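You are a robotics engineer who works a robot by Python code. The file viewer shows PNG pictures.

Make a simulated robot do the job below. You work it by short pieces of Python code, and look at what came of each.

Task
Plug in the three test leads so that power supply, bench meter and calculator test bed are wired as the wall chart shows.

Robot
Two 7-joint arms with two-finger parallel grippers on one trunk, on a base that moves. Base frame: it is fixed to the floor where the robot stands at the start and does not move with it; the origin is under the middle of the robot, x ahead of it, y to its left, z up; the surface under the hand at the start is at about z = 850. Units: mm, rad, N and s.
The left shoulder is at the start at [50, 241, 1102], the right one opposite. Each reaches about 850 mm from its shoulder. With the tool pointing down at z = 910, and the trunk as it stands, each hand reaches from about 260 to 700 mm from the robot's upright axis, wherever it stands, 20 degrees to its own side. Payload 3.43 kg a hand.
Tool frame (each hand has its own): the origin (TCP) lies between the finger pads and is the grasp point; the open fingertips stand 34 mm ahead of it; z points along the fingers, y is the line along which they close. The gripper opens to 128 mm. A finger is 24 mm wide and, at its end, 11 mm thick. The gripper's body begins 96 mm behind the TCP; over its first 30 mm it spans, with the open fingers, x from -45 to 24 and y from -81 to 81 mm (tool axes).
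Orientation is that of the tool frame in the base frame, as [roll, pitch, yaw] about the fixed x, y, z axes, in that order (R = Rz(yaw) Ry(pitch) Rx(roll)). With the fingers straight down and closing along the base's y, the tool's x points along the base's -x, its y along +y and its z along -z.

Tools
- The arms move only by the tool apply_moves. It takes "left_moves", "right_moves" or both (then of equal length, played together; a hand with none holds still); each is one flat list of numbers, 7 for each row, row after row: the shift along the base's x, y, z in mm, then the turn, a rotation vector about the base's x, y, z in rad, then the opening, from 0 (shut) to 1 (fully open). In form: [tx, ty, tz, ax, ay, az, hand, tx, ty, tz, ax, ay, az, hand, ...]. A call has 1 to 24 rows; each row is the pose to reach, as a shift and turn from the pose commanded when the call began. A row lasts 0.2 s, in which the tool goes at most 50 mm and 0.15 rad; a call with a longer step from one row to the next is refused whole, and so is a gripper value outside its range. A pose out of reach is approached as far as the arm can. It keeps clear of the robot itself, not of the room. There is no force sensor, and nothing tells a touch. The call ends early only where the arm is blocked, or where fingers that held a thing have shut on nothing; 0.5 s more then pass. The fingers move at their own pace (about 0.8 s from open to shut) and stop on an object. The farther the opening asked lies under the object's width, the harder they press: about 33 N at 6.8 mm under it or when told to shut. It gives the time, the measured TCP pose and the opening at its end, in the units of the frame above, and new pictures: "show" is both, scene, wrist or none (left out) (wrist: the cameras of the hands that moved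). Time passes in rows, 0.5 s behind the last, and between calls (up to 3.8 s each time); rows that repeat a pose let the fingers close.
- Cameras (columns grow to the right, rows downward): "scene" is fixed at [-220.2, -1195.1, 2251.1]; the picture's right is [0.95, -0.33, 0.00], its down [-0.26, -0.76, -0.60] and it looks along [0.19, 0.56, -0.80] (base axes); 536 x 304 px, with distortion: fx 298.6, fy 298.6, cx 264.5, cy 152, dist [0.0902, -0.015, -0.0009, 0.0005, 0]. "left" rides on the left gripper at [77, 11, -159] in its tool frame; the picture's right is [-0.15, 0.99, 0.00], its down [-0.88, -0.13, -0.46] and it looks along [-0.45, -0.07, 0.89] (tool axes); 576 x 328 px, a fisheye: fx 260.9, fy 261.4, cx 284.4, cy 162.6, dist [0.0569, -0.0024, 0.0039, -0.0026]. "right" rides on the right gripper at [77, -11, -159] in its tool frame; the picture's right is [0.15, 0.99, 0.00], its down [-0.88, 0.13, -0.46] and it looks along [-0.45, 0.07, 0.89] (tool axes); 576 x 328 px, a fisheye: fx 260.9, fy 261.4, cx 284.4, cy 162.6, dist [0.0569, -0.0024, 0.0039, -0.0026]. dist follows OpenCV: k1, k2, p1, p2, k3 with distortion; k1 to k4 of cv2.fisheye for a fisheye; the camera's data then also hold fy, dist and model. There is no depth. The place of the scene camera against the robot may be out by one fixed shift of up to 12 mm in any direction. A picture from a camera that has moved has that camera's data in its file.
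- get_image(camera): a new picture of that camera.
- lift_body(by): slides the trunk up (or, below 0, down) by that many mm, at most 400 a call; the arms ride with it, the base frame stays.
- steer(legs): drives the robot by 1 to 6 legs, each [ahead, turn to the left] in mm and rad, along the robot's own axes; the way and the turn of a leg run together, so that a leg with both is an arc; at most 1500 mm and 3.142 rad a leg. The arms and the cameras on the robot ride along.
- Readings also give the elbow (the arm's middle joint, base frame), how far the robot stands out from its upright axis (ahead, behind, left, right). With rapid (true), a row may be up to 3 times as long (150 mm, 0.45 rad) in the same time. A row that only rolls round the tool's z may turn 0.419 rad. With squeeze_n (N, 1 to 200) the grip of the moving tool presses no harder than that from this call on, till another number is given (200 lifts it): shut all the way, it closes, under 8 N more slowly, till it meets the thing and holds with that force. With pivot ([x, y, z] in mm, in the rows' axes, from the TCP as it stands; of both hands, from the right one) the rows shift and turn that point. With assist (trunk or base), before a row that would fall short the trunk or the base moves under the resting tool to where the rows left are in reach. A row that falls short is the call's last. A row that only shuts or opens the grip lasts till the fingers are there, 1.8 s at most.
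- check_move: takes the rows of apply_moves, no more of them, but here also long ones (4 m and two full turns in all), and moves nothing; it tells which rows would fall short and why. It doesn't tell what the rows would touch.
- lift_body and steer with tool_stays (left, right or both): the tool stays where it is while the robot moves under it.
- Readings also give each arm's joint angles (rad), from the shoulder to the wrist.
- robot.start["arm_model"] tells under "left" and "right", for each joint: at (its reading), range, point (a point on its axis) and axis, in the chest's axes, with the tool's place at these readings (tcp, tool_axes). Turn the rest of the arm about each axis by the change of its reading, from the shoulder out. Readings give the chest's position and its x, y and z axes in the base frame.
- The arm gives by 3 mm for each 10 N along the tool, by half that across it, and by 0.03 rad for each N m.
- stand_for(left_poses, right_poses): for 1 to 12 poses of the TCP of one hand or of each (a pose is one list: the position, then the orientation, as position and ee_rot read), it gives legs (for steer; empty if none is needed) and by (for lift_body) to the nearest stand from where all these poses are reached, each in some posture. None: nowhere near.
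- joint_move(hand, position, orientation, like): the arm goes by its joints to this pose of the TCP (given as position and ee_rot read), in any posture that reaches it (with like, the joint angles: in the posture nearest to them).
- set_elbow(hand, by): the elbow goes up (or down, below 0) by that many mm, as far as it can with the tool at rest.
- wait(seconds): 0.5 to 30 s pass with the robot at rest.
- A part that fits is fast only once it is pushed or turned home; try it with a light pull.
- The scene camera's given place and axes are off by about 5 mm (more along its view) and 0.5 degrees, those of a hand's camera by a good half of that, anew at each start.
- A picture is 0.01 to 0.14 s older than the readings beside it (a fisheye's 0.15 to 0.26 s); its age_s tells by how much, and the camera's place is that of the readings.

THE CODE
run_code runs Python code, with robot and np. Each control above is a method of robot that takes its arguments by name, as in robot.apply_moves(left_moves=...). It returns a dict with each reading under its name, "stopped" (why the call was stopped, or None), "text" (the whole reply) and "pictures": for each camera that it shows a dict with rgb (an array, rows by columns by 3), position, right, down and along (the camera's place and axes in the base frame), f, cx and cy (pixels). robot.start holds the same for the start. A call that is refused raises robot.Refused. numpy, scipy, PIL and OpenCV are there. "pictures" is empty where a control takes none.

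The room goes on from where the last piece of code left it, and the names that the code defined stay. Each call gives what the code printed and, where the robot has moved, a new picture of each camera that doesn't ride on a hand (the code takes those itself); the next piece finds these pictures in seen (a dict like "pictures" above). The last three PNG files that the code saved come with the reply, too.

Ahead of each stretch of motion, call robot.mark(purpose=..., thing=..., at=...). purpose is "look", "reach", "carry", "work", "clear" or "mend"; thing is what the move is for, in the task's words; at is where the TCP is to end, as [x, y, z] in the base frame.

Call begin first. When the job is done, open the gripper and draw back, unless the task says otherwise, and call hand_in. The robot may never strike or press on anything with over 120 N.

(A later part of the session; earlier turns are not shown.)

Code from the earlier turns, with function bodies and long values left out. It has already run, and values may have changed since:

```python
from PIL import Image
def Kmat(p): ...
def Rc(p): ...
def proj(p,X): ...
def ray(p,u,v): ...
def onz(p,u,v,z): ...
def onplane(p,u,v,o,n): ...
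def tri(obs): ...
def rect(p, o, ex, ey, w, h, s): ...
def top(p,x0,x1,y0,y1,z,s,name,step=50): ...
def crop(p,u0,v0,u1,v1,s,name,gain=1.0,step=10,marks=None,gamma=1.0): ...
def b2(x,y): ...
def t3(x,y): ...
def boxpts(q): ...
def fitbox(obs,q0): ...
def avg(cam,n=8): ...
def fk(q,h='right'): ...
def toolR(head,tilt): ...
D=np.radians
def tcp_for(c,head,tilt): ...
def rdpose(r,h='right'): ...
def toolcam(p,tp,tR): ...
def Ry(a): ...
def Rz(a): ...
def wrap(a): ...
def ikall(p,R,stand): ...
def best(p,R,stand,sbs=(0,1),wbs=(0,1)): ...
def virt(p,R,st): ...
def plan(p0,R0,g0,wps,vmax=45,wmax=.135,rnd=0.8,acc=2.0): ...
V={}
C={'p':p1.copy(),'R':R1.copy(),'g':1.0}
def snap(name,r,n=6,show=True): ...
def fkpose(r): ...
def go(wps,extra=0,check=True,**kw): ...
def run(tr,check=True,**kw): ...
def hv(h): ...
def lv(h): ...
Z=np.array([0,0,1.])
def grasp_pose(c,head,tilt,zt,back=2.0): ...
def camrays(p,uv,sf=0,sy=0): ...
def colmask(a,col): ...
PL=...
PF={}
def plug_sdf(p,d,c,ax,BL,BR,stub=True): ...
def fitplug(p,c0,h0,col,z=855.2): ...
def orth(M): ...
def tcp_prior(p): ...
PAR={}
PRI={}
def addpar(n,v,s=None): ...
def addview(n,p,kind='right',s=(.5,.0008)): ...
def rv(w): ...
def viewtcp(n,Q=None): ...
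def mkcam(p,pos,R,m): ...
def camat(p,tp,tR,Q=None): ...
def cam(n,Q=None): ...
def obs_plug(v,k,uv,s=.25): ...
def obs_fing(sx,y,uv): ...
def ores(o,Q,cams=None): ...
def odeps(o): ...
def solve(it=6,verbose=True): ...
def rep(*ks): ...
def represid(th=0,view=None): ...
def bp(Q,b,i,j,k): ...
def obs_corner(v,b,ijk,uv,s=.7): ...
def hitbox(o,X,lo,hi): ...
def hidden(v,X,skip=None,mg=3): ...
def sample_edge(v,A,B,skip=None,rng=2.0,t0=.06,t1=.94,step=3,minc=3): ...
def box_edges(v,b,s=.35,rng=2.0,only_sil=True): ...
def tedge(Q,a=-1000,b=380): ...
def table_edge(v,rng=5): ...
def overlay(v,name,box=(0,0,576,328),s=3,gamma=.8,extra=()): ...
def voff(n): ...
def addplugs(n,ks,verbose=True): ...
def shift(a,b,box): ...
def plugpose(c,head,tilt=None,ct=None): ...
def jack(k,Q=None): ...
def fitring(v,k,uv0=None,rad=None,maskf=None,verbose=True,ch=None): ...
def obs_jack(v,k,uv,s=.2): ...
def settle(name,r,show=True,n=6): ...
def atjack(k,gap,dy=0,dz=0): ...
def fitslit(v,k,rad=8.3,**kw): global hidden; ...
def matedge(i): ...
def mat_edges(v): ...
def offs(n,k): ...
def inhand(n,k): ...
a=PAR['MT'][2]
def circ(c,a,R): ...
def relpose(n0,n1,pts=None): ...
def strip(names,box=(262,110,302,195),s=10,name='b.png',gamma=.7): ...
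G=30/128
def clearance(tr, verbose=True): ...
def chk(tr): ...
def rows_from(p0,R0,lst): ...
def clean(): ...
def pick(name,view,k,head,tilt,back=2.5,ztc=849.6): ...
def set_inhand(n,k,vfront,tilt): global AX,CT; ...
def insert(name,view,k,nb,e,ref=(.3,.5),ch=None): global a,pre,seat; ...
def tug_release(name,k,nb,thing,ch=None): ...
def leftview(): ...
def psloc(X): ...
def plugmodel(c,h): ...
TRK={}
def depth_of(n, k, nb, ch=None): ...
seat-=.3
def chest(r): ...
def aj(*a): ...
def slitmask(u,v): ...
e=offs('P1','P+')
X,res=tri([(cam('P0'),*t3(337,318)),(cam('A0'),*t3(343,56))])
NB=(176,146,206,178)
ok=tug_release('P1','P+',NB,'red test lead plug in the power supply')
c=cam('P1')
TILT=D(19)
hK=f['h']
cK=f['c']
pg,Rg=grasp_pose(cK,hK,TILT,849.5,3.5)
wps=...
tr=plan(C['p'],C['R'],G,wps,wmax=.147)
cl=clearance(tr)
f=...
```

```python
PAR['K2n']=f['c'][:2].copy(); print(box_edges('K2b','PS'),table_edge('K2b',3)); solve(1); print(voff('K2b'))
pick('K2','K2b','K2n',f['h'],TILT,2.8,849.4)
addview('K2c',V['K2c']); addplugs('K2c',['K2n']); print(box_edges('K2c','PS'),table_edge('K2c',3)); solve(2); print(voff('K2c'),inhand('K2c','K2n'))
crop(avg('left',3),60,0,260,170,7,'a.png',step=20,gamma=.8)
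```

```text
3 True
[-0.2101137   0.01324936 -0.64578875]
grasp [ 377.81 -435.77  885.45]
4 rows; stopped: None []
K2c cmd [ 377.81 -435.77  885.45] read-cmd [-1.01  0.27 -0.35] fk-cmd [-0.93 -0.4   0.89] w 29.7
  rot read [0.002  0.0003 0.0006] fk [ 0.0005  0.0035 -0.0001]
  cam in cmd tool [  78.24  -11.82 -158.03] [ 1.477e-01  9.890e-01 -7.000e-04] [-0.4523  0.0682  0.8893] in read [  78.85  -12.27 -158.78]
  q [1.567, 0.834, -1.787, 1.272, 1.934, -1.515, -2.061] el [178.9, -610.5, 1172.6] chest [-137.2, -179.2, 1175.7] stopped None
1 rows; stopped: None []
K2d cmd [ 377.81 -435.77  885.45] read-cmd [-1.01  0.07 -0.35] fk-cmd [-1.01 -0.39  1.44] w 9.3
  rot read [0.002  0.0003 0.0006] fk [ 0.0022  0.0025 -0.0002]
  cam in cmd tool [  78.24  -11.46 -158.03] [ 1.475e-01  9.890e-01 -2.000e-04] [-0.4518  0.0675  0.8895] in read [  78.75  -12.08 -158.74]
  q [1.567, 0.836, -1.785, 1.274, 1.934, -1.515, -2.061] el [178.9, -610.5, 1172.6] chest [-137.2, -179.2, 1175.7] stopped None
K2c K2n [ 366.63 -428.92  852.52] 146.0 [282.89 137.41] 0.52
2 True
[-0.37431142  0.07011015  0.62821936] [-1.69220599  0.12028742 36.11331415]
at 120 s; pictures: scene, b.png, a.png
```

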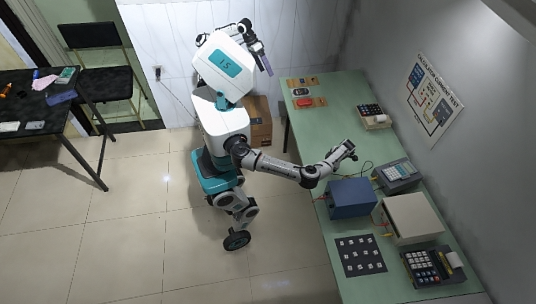

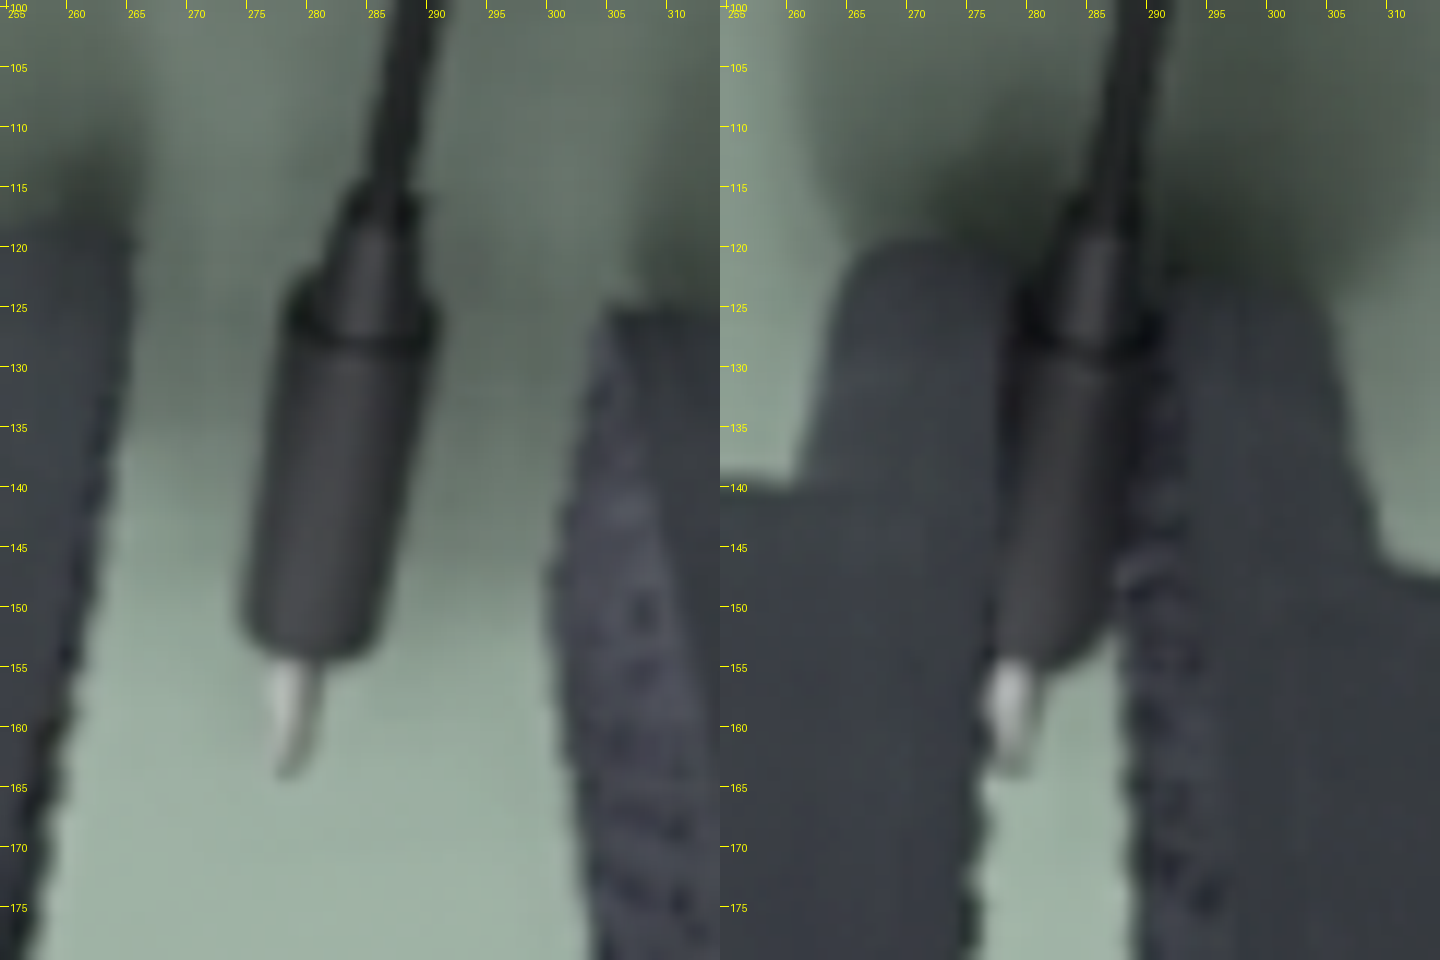

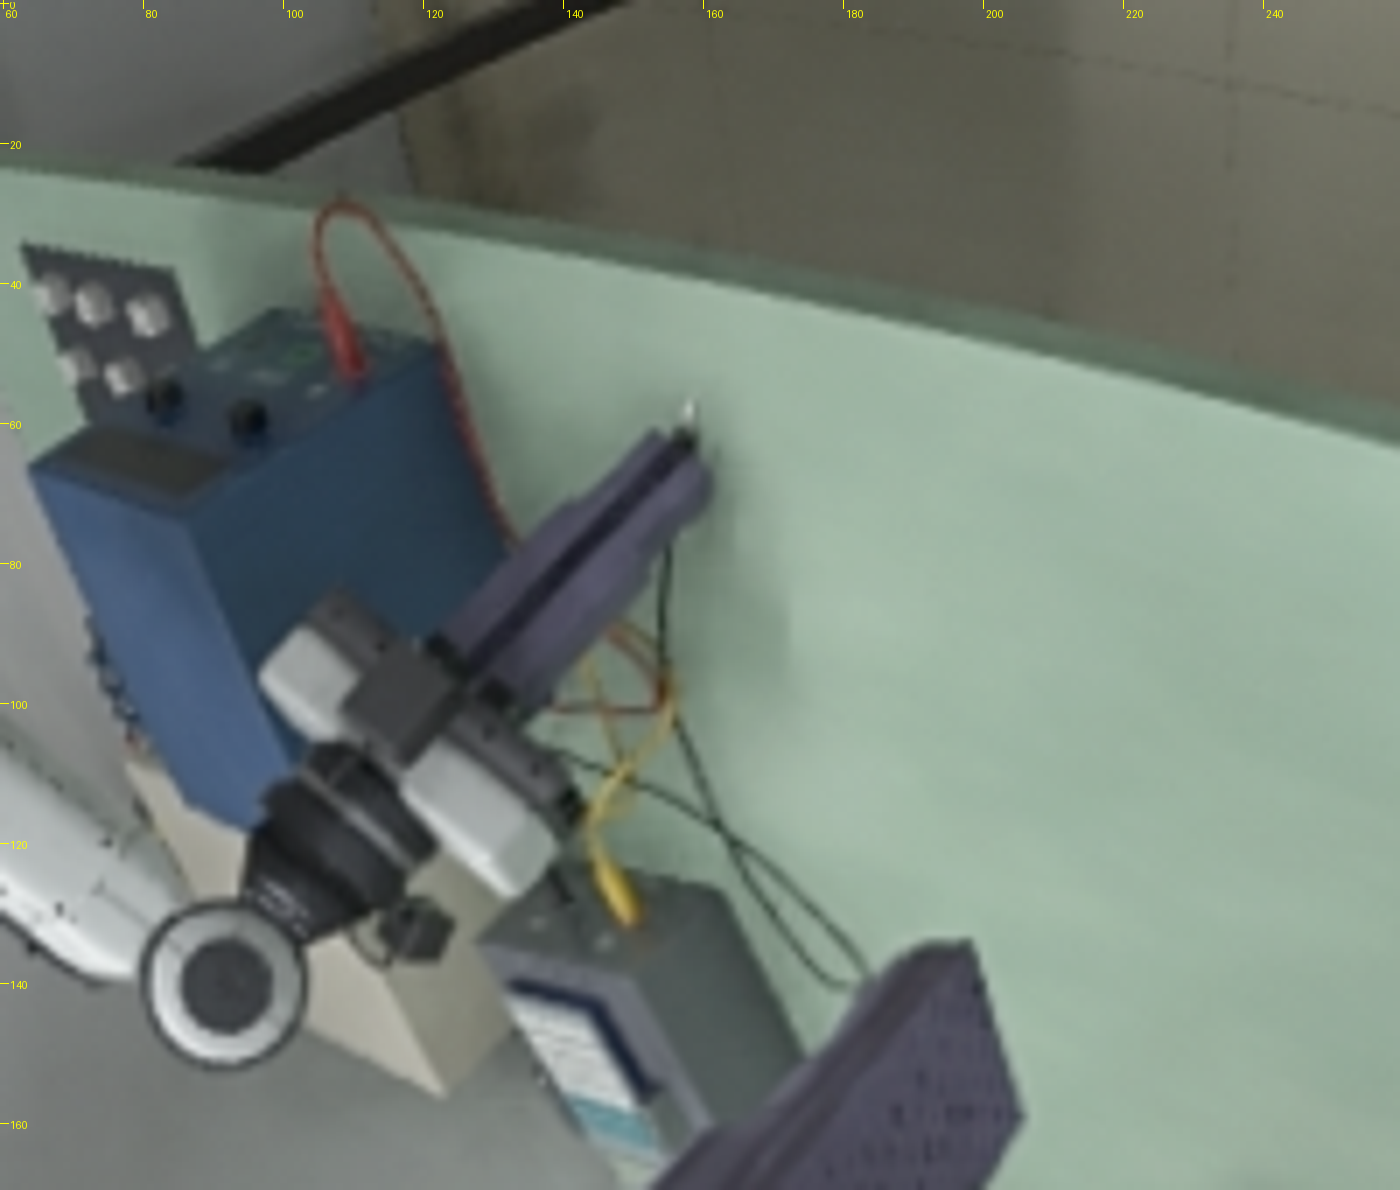

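```python
set_inhand('K2c','K2n',155.1,TILT)
robot.mark(purpose='carry',thing='black test lead, second plug, to the power supply minus jack',at=[float(x) for x in atjack('P-',6)[0]])
wps=[plugpose([362,-430,895],D(135))+(0,),plugpose([325,-465,930],D(75))+(0,),plugpose([262,-555,925],D(10))+(0,)]
tr=plan(C['p'],C['R'],0,wps,wmax=.147,vmax=42); cl=clearance(tr); assert cl.min()>20
r=run(tr); p=settle('Q0',r)
crop(avg('left',3),60,0,260,170,7,'b.png',step=20,gamma=.8)
```

```text
in hand [-1.69  0.12 36.11] -> [-3.54  0.   36.75] axis above finger corner 2.46
clear PS,MT,TB [ 32. 195. 137.] [14  2  0]
19 rows; stopped: None []
Q0 cmd [ 246.92 -557.66  958.59] read-cmd [-0.32 -0.54 -0.49] fk-cmd [-1.29 -0.3  -1.5 ] w 9.3
  rot read [-0.0025  0.0002  0.0042] fk [-0.0032  0.0006  0.0043]
  cam in cmd tool [  77.68  -11.91 -156.74] [0.1507 0.9886 0.0015] [-0.4514  0.0674  0.8897] in read [  77.28  -11.21 -157.01]
  q [1.789, 1.808, -1.747, 2.313, 1.417, -1.332, 0.436] el [-84.2, -723.6, 1165.3] chest [-137.4, -179.3, 1177.5] stopped None
at 124 s; pictures: scene, a.png, b.png
```

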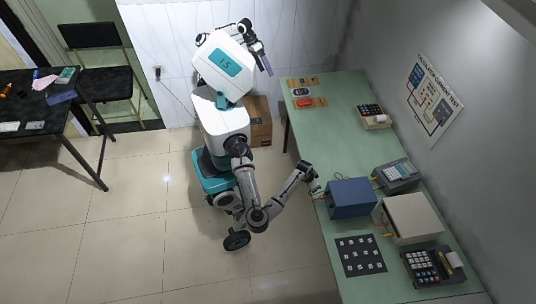

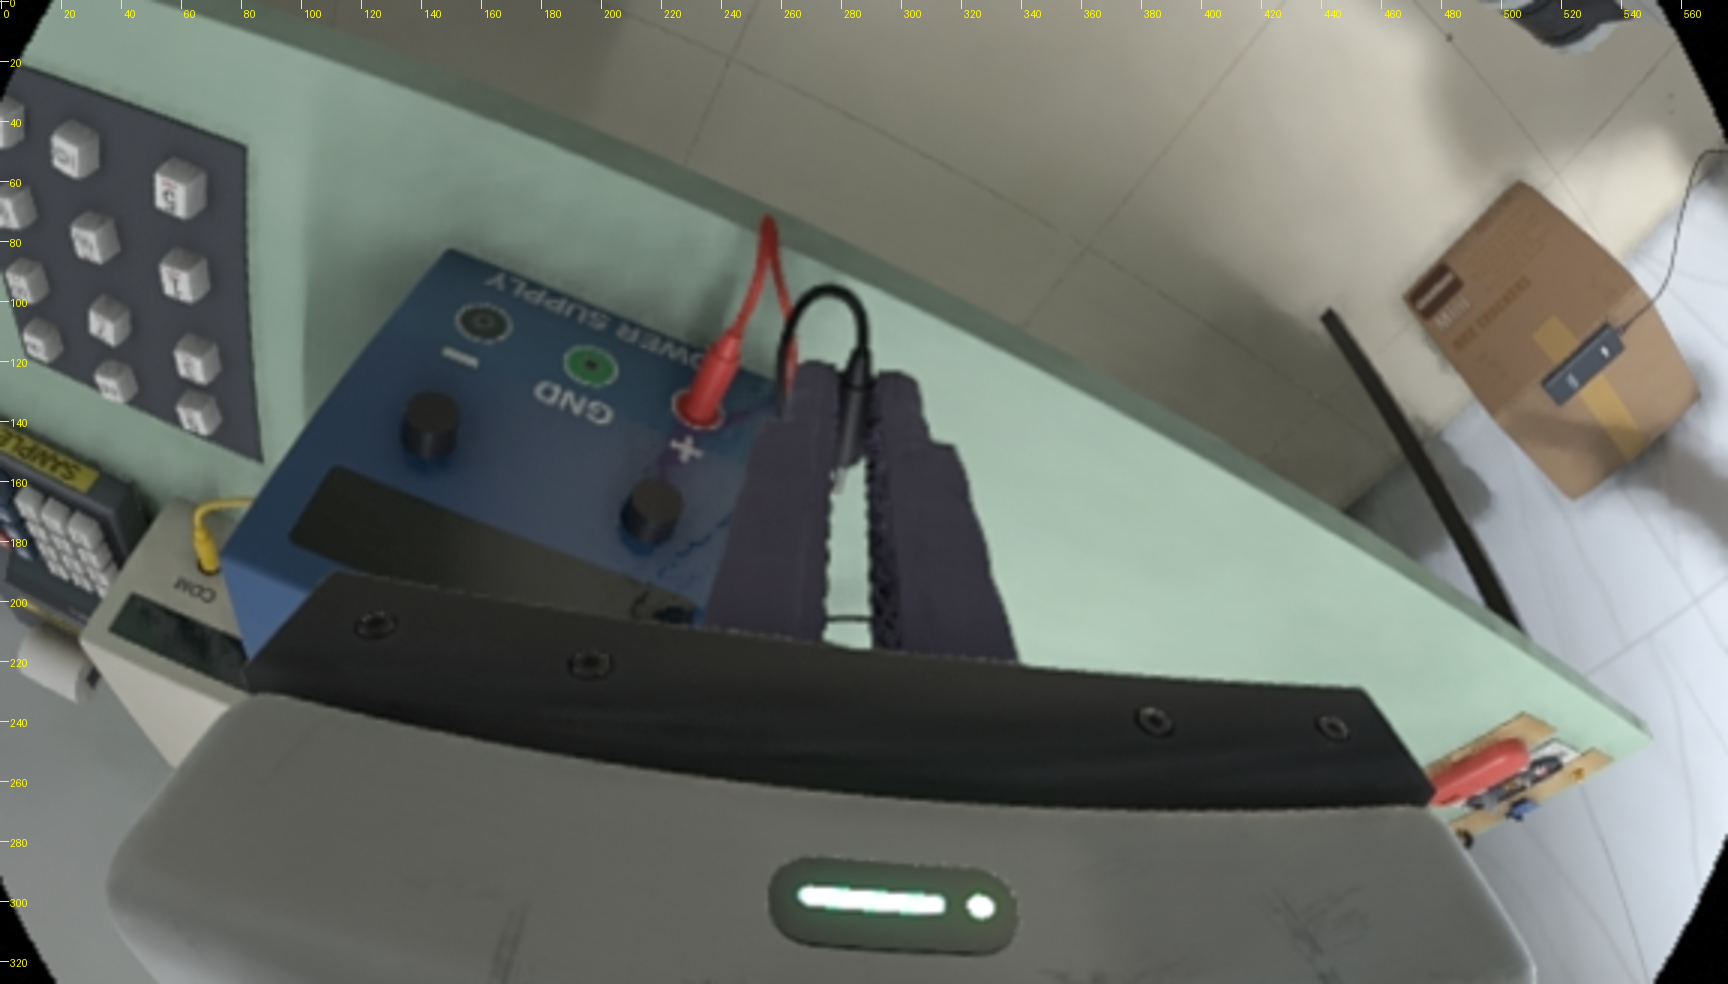

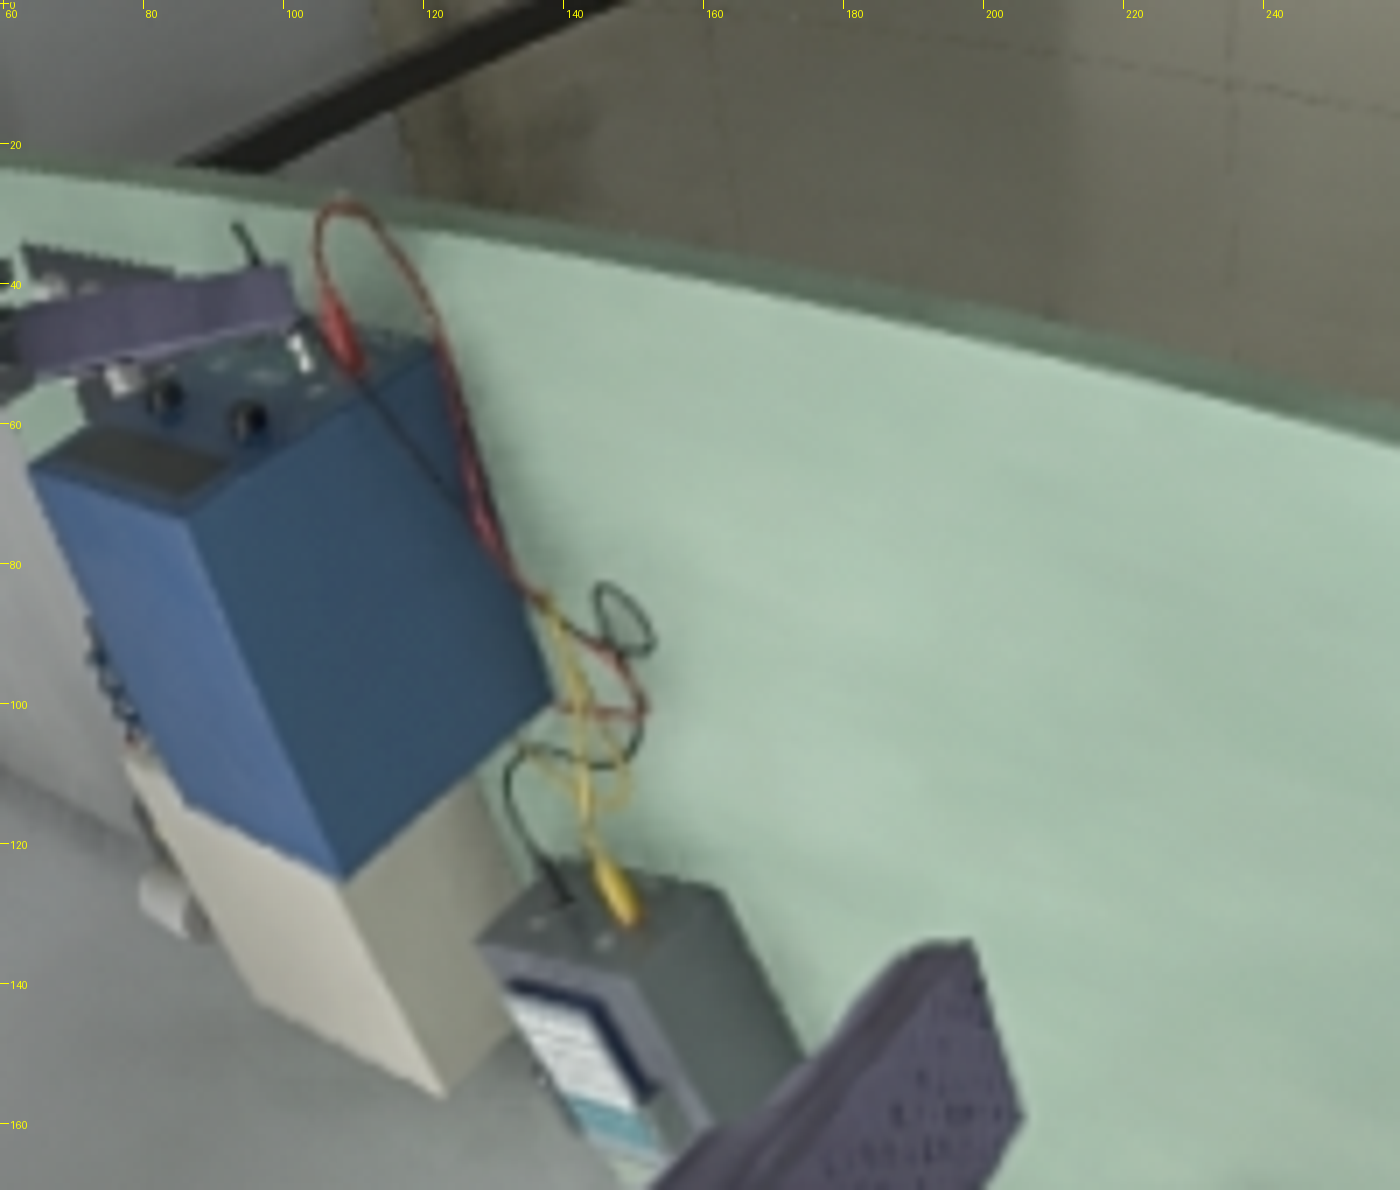

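```python
vo=np.array([-.5,-.6,-.5])
wps=[plugpose([256,-585,940],D(0))+(0,.7),aj('P-',16,12,45)+(0,),aj('P-',12,0,6)+(0,.7),aj('P-',6,-.2,-.9)+(0,.35)]
tr=plan(C['p'],C['R'],0,wps,vmax=28); cl=clearance(tr); assert cl.min()>12
r=run(tr); p=settle('Q1',r)
crop(p,255,95,400,200,10,'b.png',step=5,gamma=.7)
crop(avg('left',3),60,0,260,170,7,'c.png',step=20,gamma=.8)
```

```text
clear PS,MT,TB [ 26. 271. 350.] [9 9 0]
10 rows; stopped: None []
Q1 cmd [ 250.83 -668.01  914.67] read-cmd [ 0.87 -0.29  1.03] fk-cmd [-0.94 -0.15 -1.19] w 9.3
  rot read [-0.002   0.003   0.0006] fk [-0.0022  0.0033  0.0019]
  cam in cmd tool [  76.14  -10.52 -157.29] [1.490e-01 9.887e-01 1.000e-04] [-0.4494  0.0676  0.8907] in read [  77.75  -10.6  -156.38]
  q [1.735, 1.904, -1.831, 2.086, 1.319, -1.213, 0.483] el [-117.7, -719.0, 1158.4] chest [-137.4, -179.3, 1177.0] stopped None
at 127 s; pictures: scene, a.png, b.png, c.png
```

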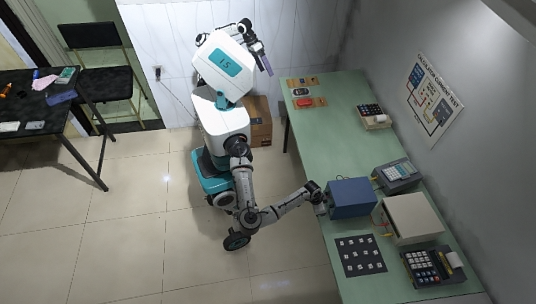

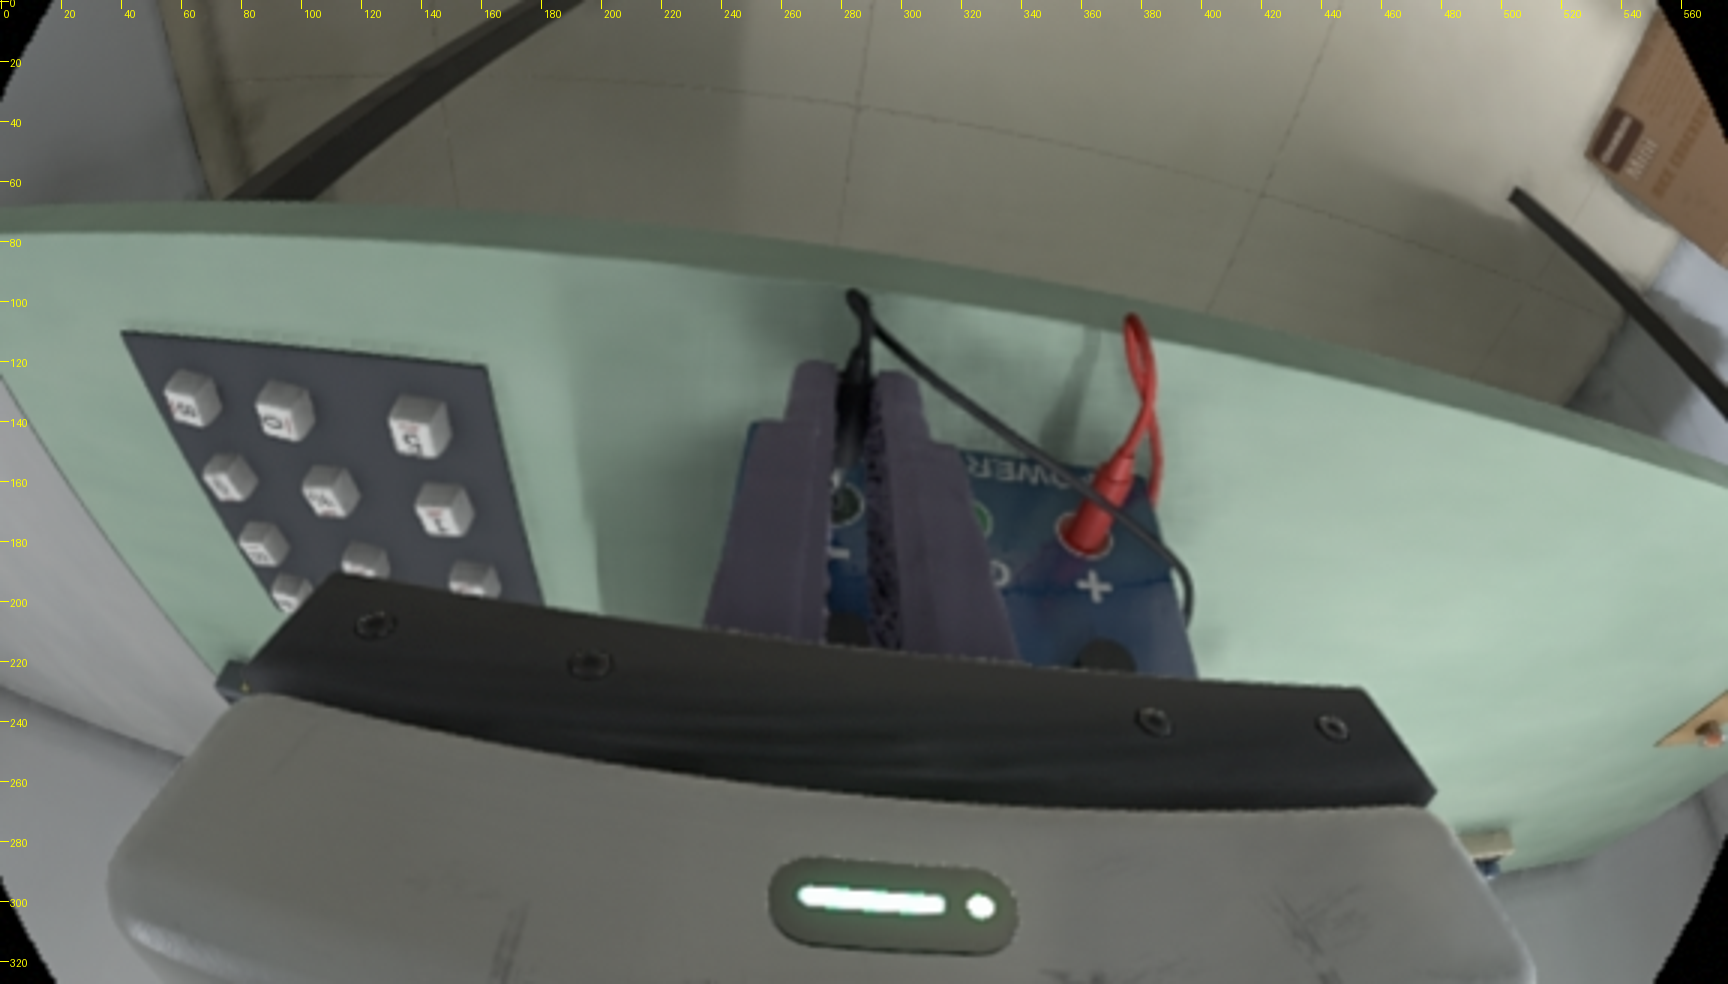

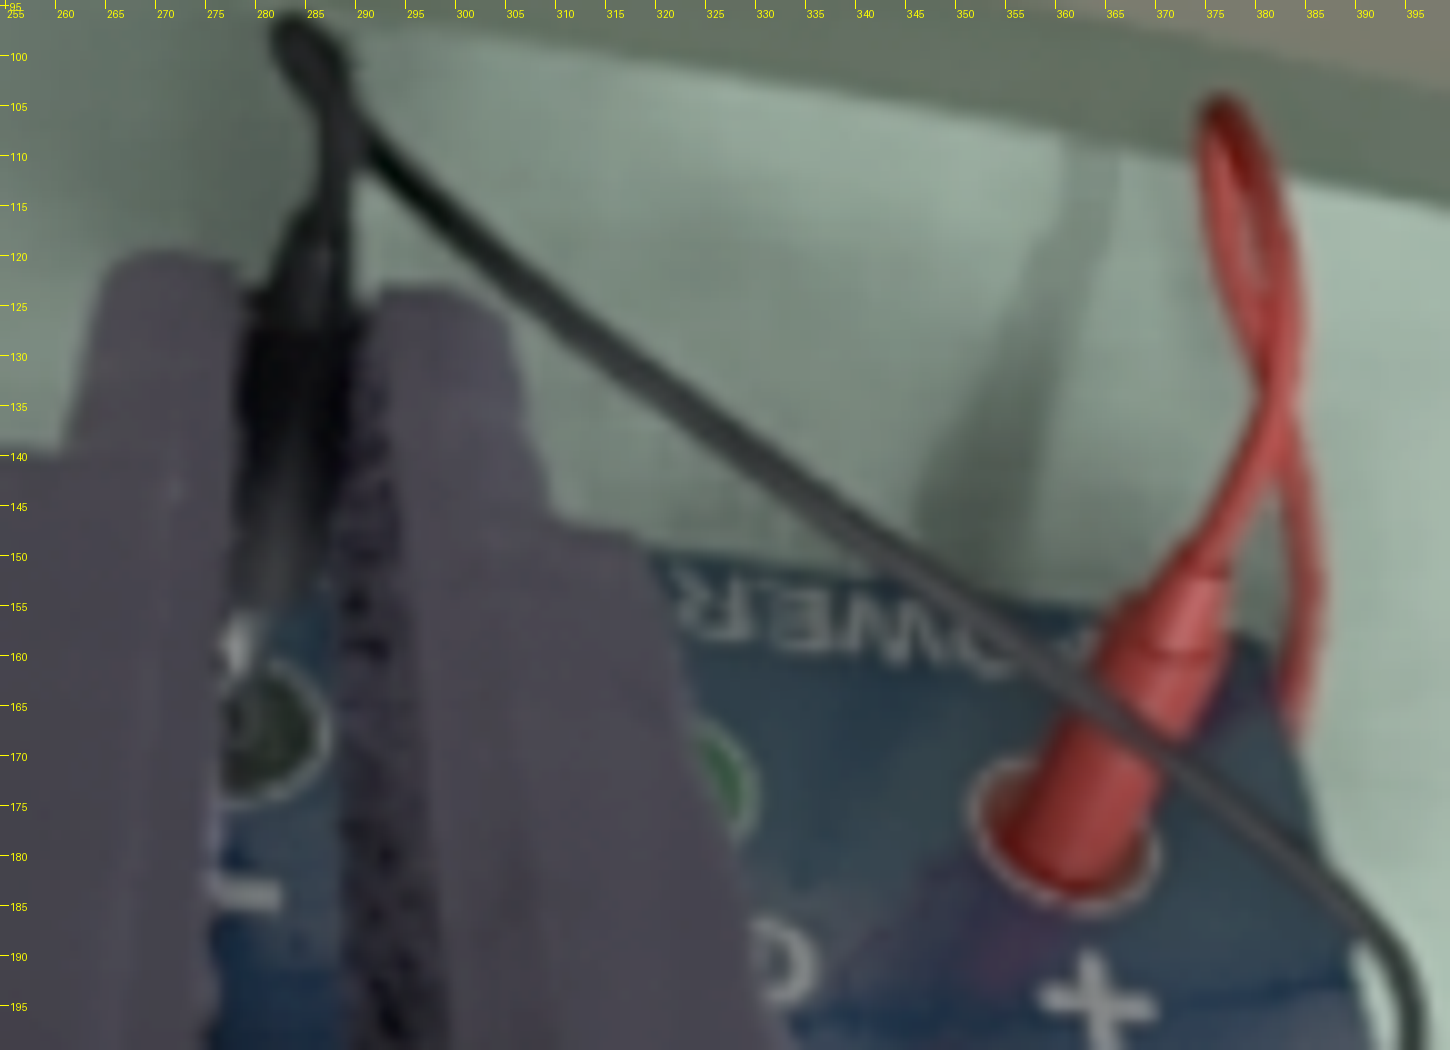

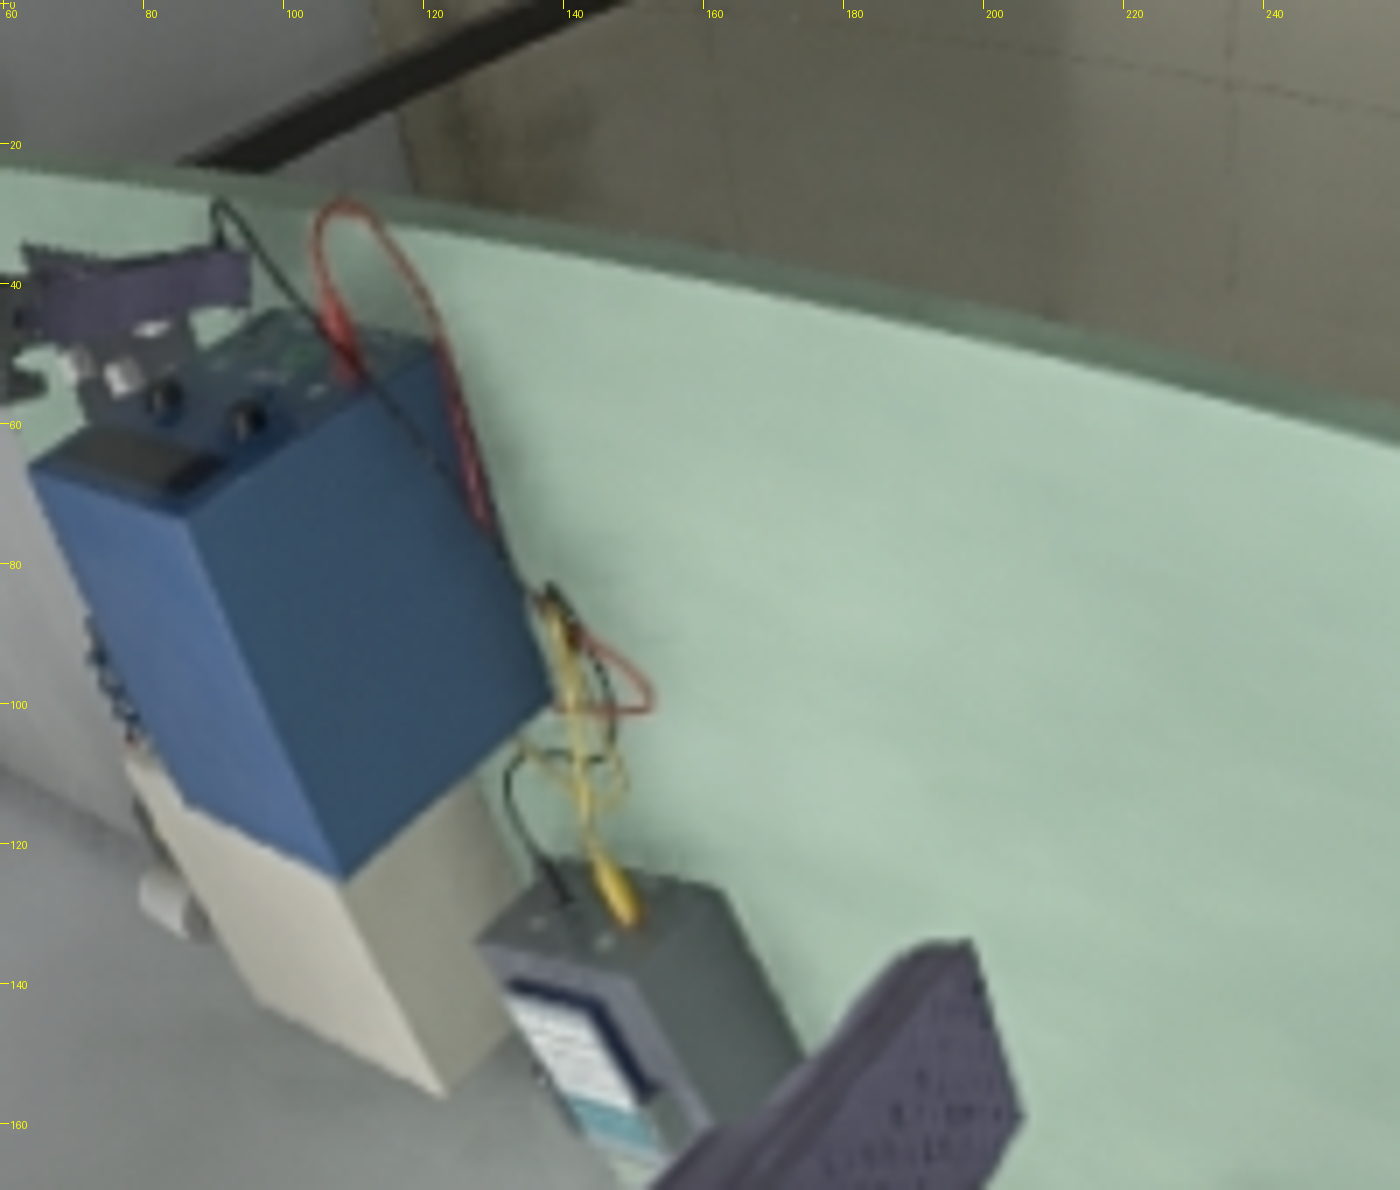

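```python
addview('Q0',V['Q0'],s=(.6,.001)); addview('Q1',V['Q1'],s=(.6,.001))
for k in ['GND','P-']: obs_jack('Q0',k,fitring('Q0',k),.15)
obs_jack('Q1','P-',fitslit('Q1','P-',rad=8.2,ch='l'),.15); obs_jack('Q1','P+',(361.0,177.9),.3)
for it in range(2):
    solve(1); print([(box_edges(v,'PS'),table_edge(v,3)) for v in ['Q0','Q1']])
solve(1); rep('jPS','vQ1'); represid(.15,'Q1')
set_inhand('R1c','R1n',154.9,D(20)); offs('P1','P+')
set_inhand('K2c','K2n',155.0,TILT); e=offs('Q1','P-')
strip(['K2d','Q0','Q1'],(265,105,300,180),12,gamma=.55)
```

```text
Q0 GND uv [196.5  121.39] X [ 304.74 -636.51  880.82] R 8.95 rms 0.09 n 315
Q0 P- uv [160.82 107.1 ] X [ 298.1  -675.89  880.94] R 8.23 rms 0.3 n 306
Q1 P- uv [277.04 166.98] X [ 298.02 -676.36  881.61] R 8.3 rms 0.37 n 171
[(2, True), (2, True)]
[(2, True), (2, True)]
jPS [-0.188, 39.885, 34.552, 0.972] +- [0.15, 0.08, 0.42, 0.33]
vQ1 [-0.285, 0.332, 0.214, 0.149, -0.099, 0.059] +- [0.37, 0.26, 0.38, 0.94, 0.99, 0.87]
('Q1', 'edge') [-0.06 -0.16 -0.24]
('Q1', 'PS', (0, -1, 0), (0, 1, 0)) [ 0.14 -0.08 -0.24]
('Q1', 'PS', (0, 1, 0), (0, 1, 1)) [0.17 0.36 0.52]
in hand [-2.43  0.79 36.7 ] -> [-3.64  0.   37.14] axis above finger corner 2.39
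P1 P+ jack [ 310.99 -597.41  881.8 ] gap,dy,dz [5.86 0.57 1.33] voff [-0.64 -0.62 -0.47]
in hand [-1.68  0.13 36.23] -> [-3.48  0.   36.85] axis above finger corner 2.35
Q1 P- jack [ 297.72 -676.07  881.8 ] gap,dy,dz [ 5.65 -0.5   0.75] voff [-0.21  0.39  0.21]
at 127 s; pictures: b.png
```

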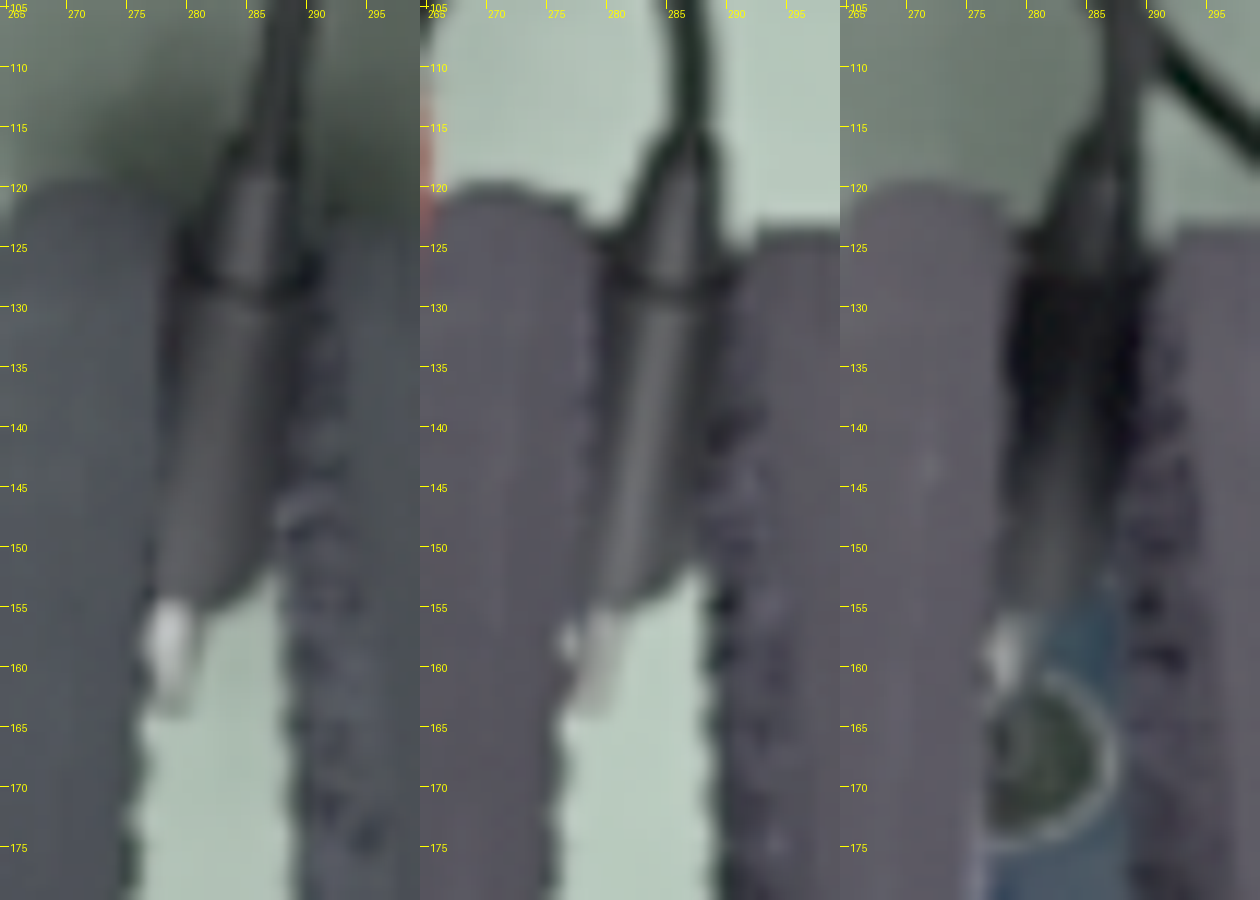

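```python
TRK.update(view='Q1',gap=e[0]); NB=(354,187,374,203)
robot.mark(purpose='work',thing='black test lead plug into the power supply minus jack',at=[float(x) for x in C['p']+hv(-.167)*21])
print(insert('Q1','Q1','P-',NB,e,ref=(.15,1.1)))
```

```text
4 rows; stopped: None []
Q1i cmd [ 261.22 -670.42  914.31] read-cmd [-1.32  0.82  0.09] fk-cmd [-2.73 -0.13 -1.73] w 9.3
  rot read [-0.002   0.003   0.0026] fk [-0.0004  0.005   0.0014]
  cam in cmd tool [  77.42   -9.33 -157.9 ] [ 1.493e-01  9.889e-01 -4.000e-04] [-0.4474  0.068   0.8918] in read [  76.53   -9.9  -157.13]
  q [1.731, 1.873, -1.833, 2.051, 1.328, -1.204, 0.48] el [-108.0, -720.2, 1159.0] chest [-137.8, -179.1, 1177.1] stopped None
depth 3.41 plug shift [ 0.07 -0.3 ]
5 rows; stopped: None []
Q1h cmd [ 273.75 -672.53  914.31] read-cmd [-3.45  1.33 -0.61] fk-cmd [-2.78  0.98 -0.11] w 9.3
  rot read [-0.0005  0.0119  0.0006] fk [0.0006 0.0098 0.0018]
  cam in cmd tool [  79.07  -10.49 -159.73] [1.473e-01 9.890e-01 4.000e-04] [-0.4416  0.0654  0.8948] in read [  77.31  -11.46 -158.22]
  q [1.728, 1.831, -1.829, 2.009, 1.342, -1.204, 0.478] el [-98.0, -724.6, 1162.6] chest [-137.0, -178.3, 1177.8] stopped None
depth 13.6 plug shift [ 0.04 -0.6 ]
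True
at 131 s; pictures: scene, b.png
```

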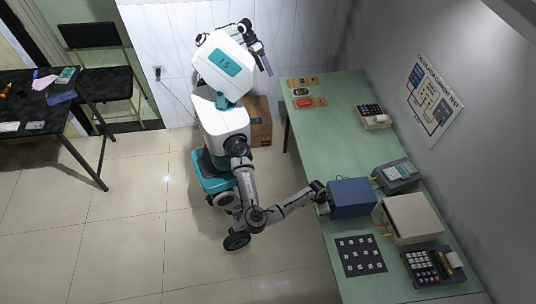

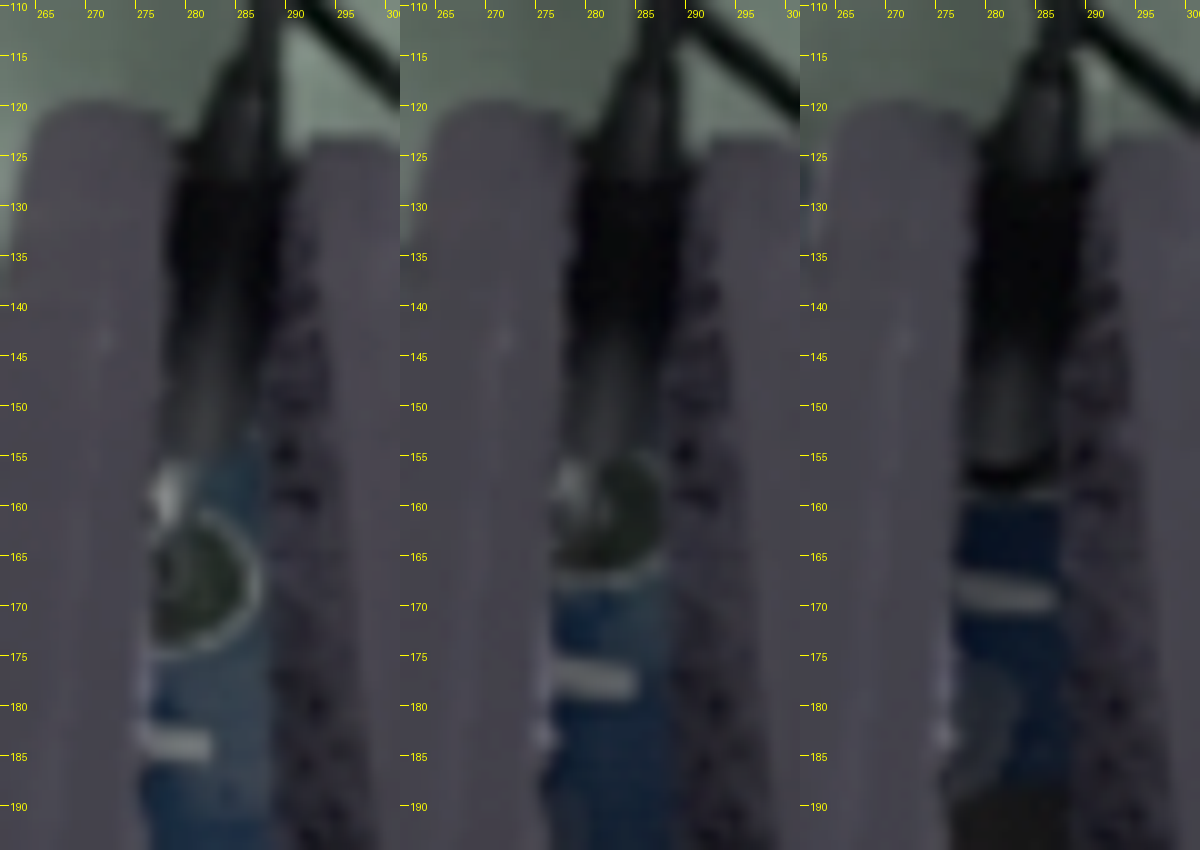

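```python
seat-=.5
ok=tug_release('Q1','P-',NB,'black test lead plug in the power supply'); print(ok)
if ok:
    strip(['P1o','Q1o'],(260,105,305,180),14,'b.png',.5)
    crop(V['Q1o'],200,70,420,220,7,'a.png',step=20,gamma=.7)
```

```text
2 rows; stopped: None []
Q1t cmd [ 269.9  -671.89  914.31] read-cmd [ 0.1   0.79 -1.01] fk-cmd [ 0.55  0.17 -1.71] w 9.3
  rot read [-0.0031  0.0022  0.0003] fk [-0.003   0.001  -0.0003]
  cam in cmd tool [  77.26  -10.21 -157.21] [0.1486 0.9889 0.0025] [-0.4513  0.0655  0.89  ] in read [  77.17  -11.39 -157.99]
  q [1.724, 1.841, -1.829, 2.021, 1.33, -1.194, 0.485] el [-100.0, -722.2, 1163.5] chest [-136.1, -178.5, 1177.0] stopped None
depth 13.6 -> 13.41 panel shift [-0.04  0.15]
1 rows; stopped: None []
Q1o cmd [ 270.59 -672.    914.31] read-cmd [ 0.21  0.5  -1.01] fk-cmd [ 0.92  0.52 -1.37] w 30.1
  rot read [-0.0012  0.0018  0.0009] fk [-0.002  -0.0004  0.0017]
  cam in cmd tool [  76.38  -11.51 -155.95] [0.1488 0.9889 0.0016] [-0.4513  0.0663  0.8899] in read [  76.43  -12.11 -156.81]
  q [1.724, 1.838, -1.829, 2.018, 1.332, -1.192, 0.483] el [-97.4, -721.2, 1165.8] chest [-136.3, -178.5, 1177.1] stopped None
True
at 134 s; pictures: scene, b.png, a.png
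```

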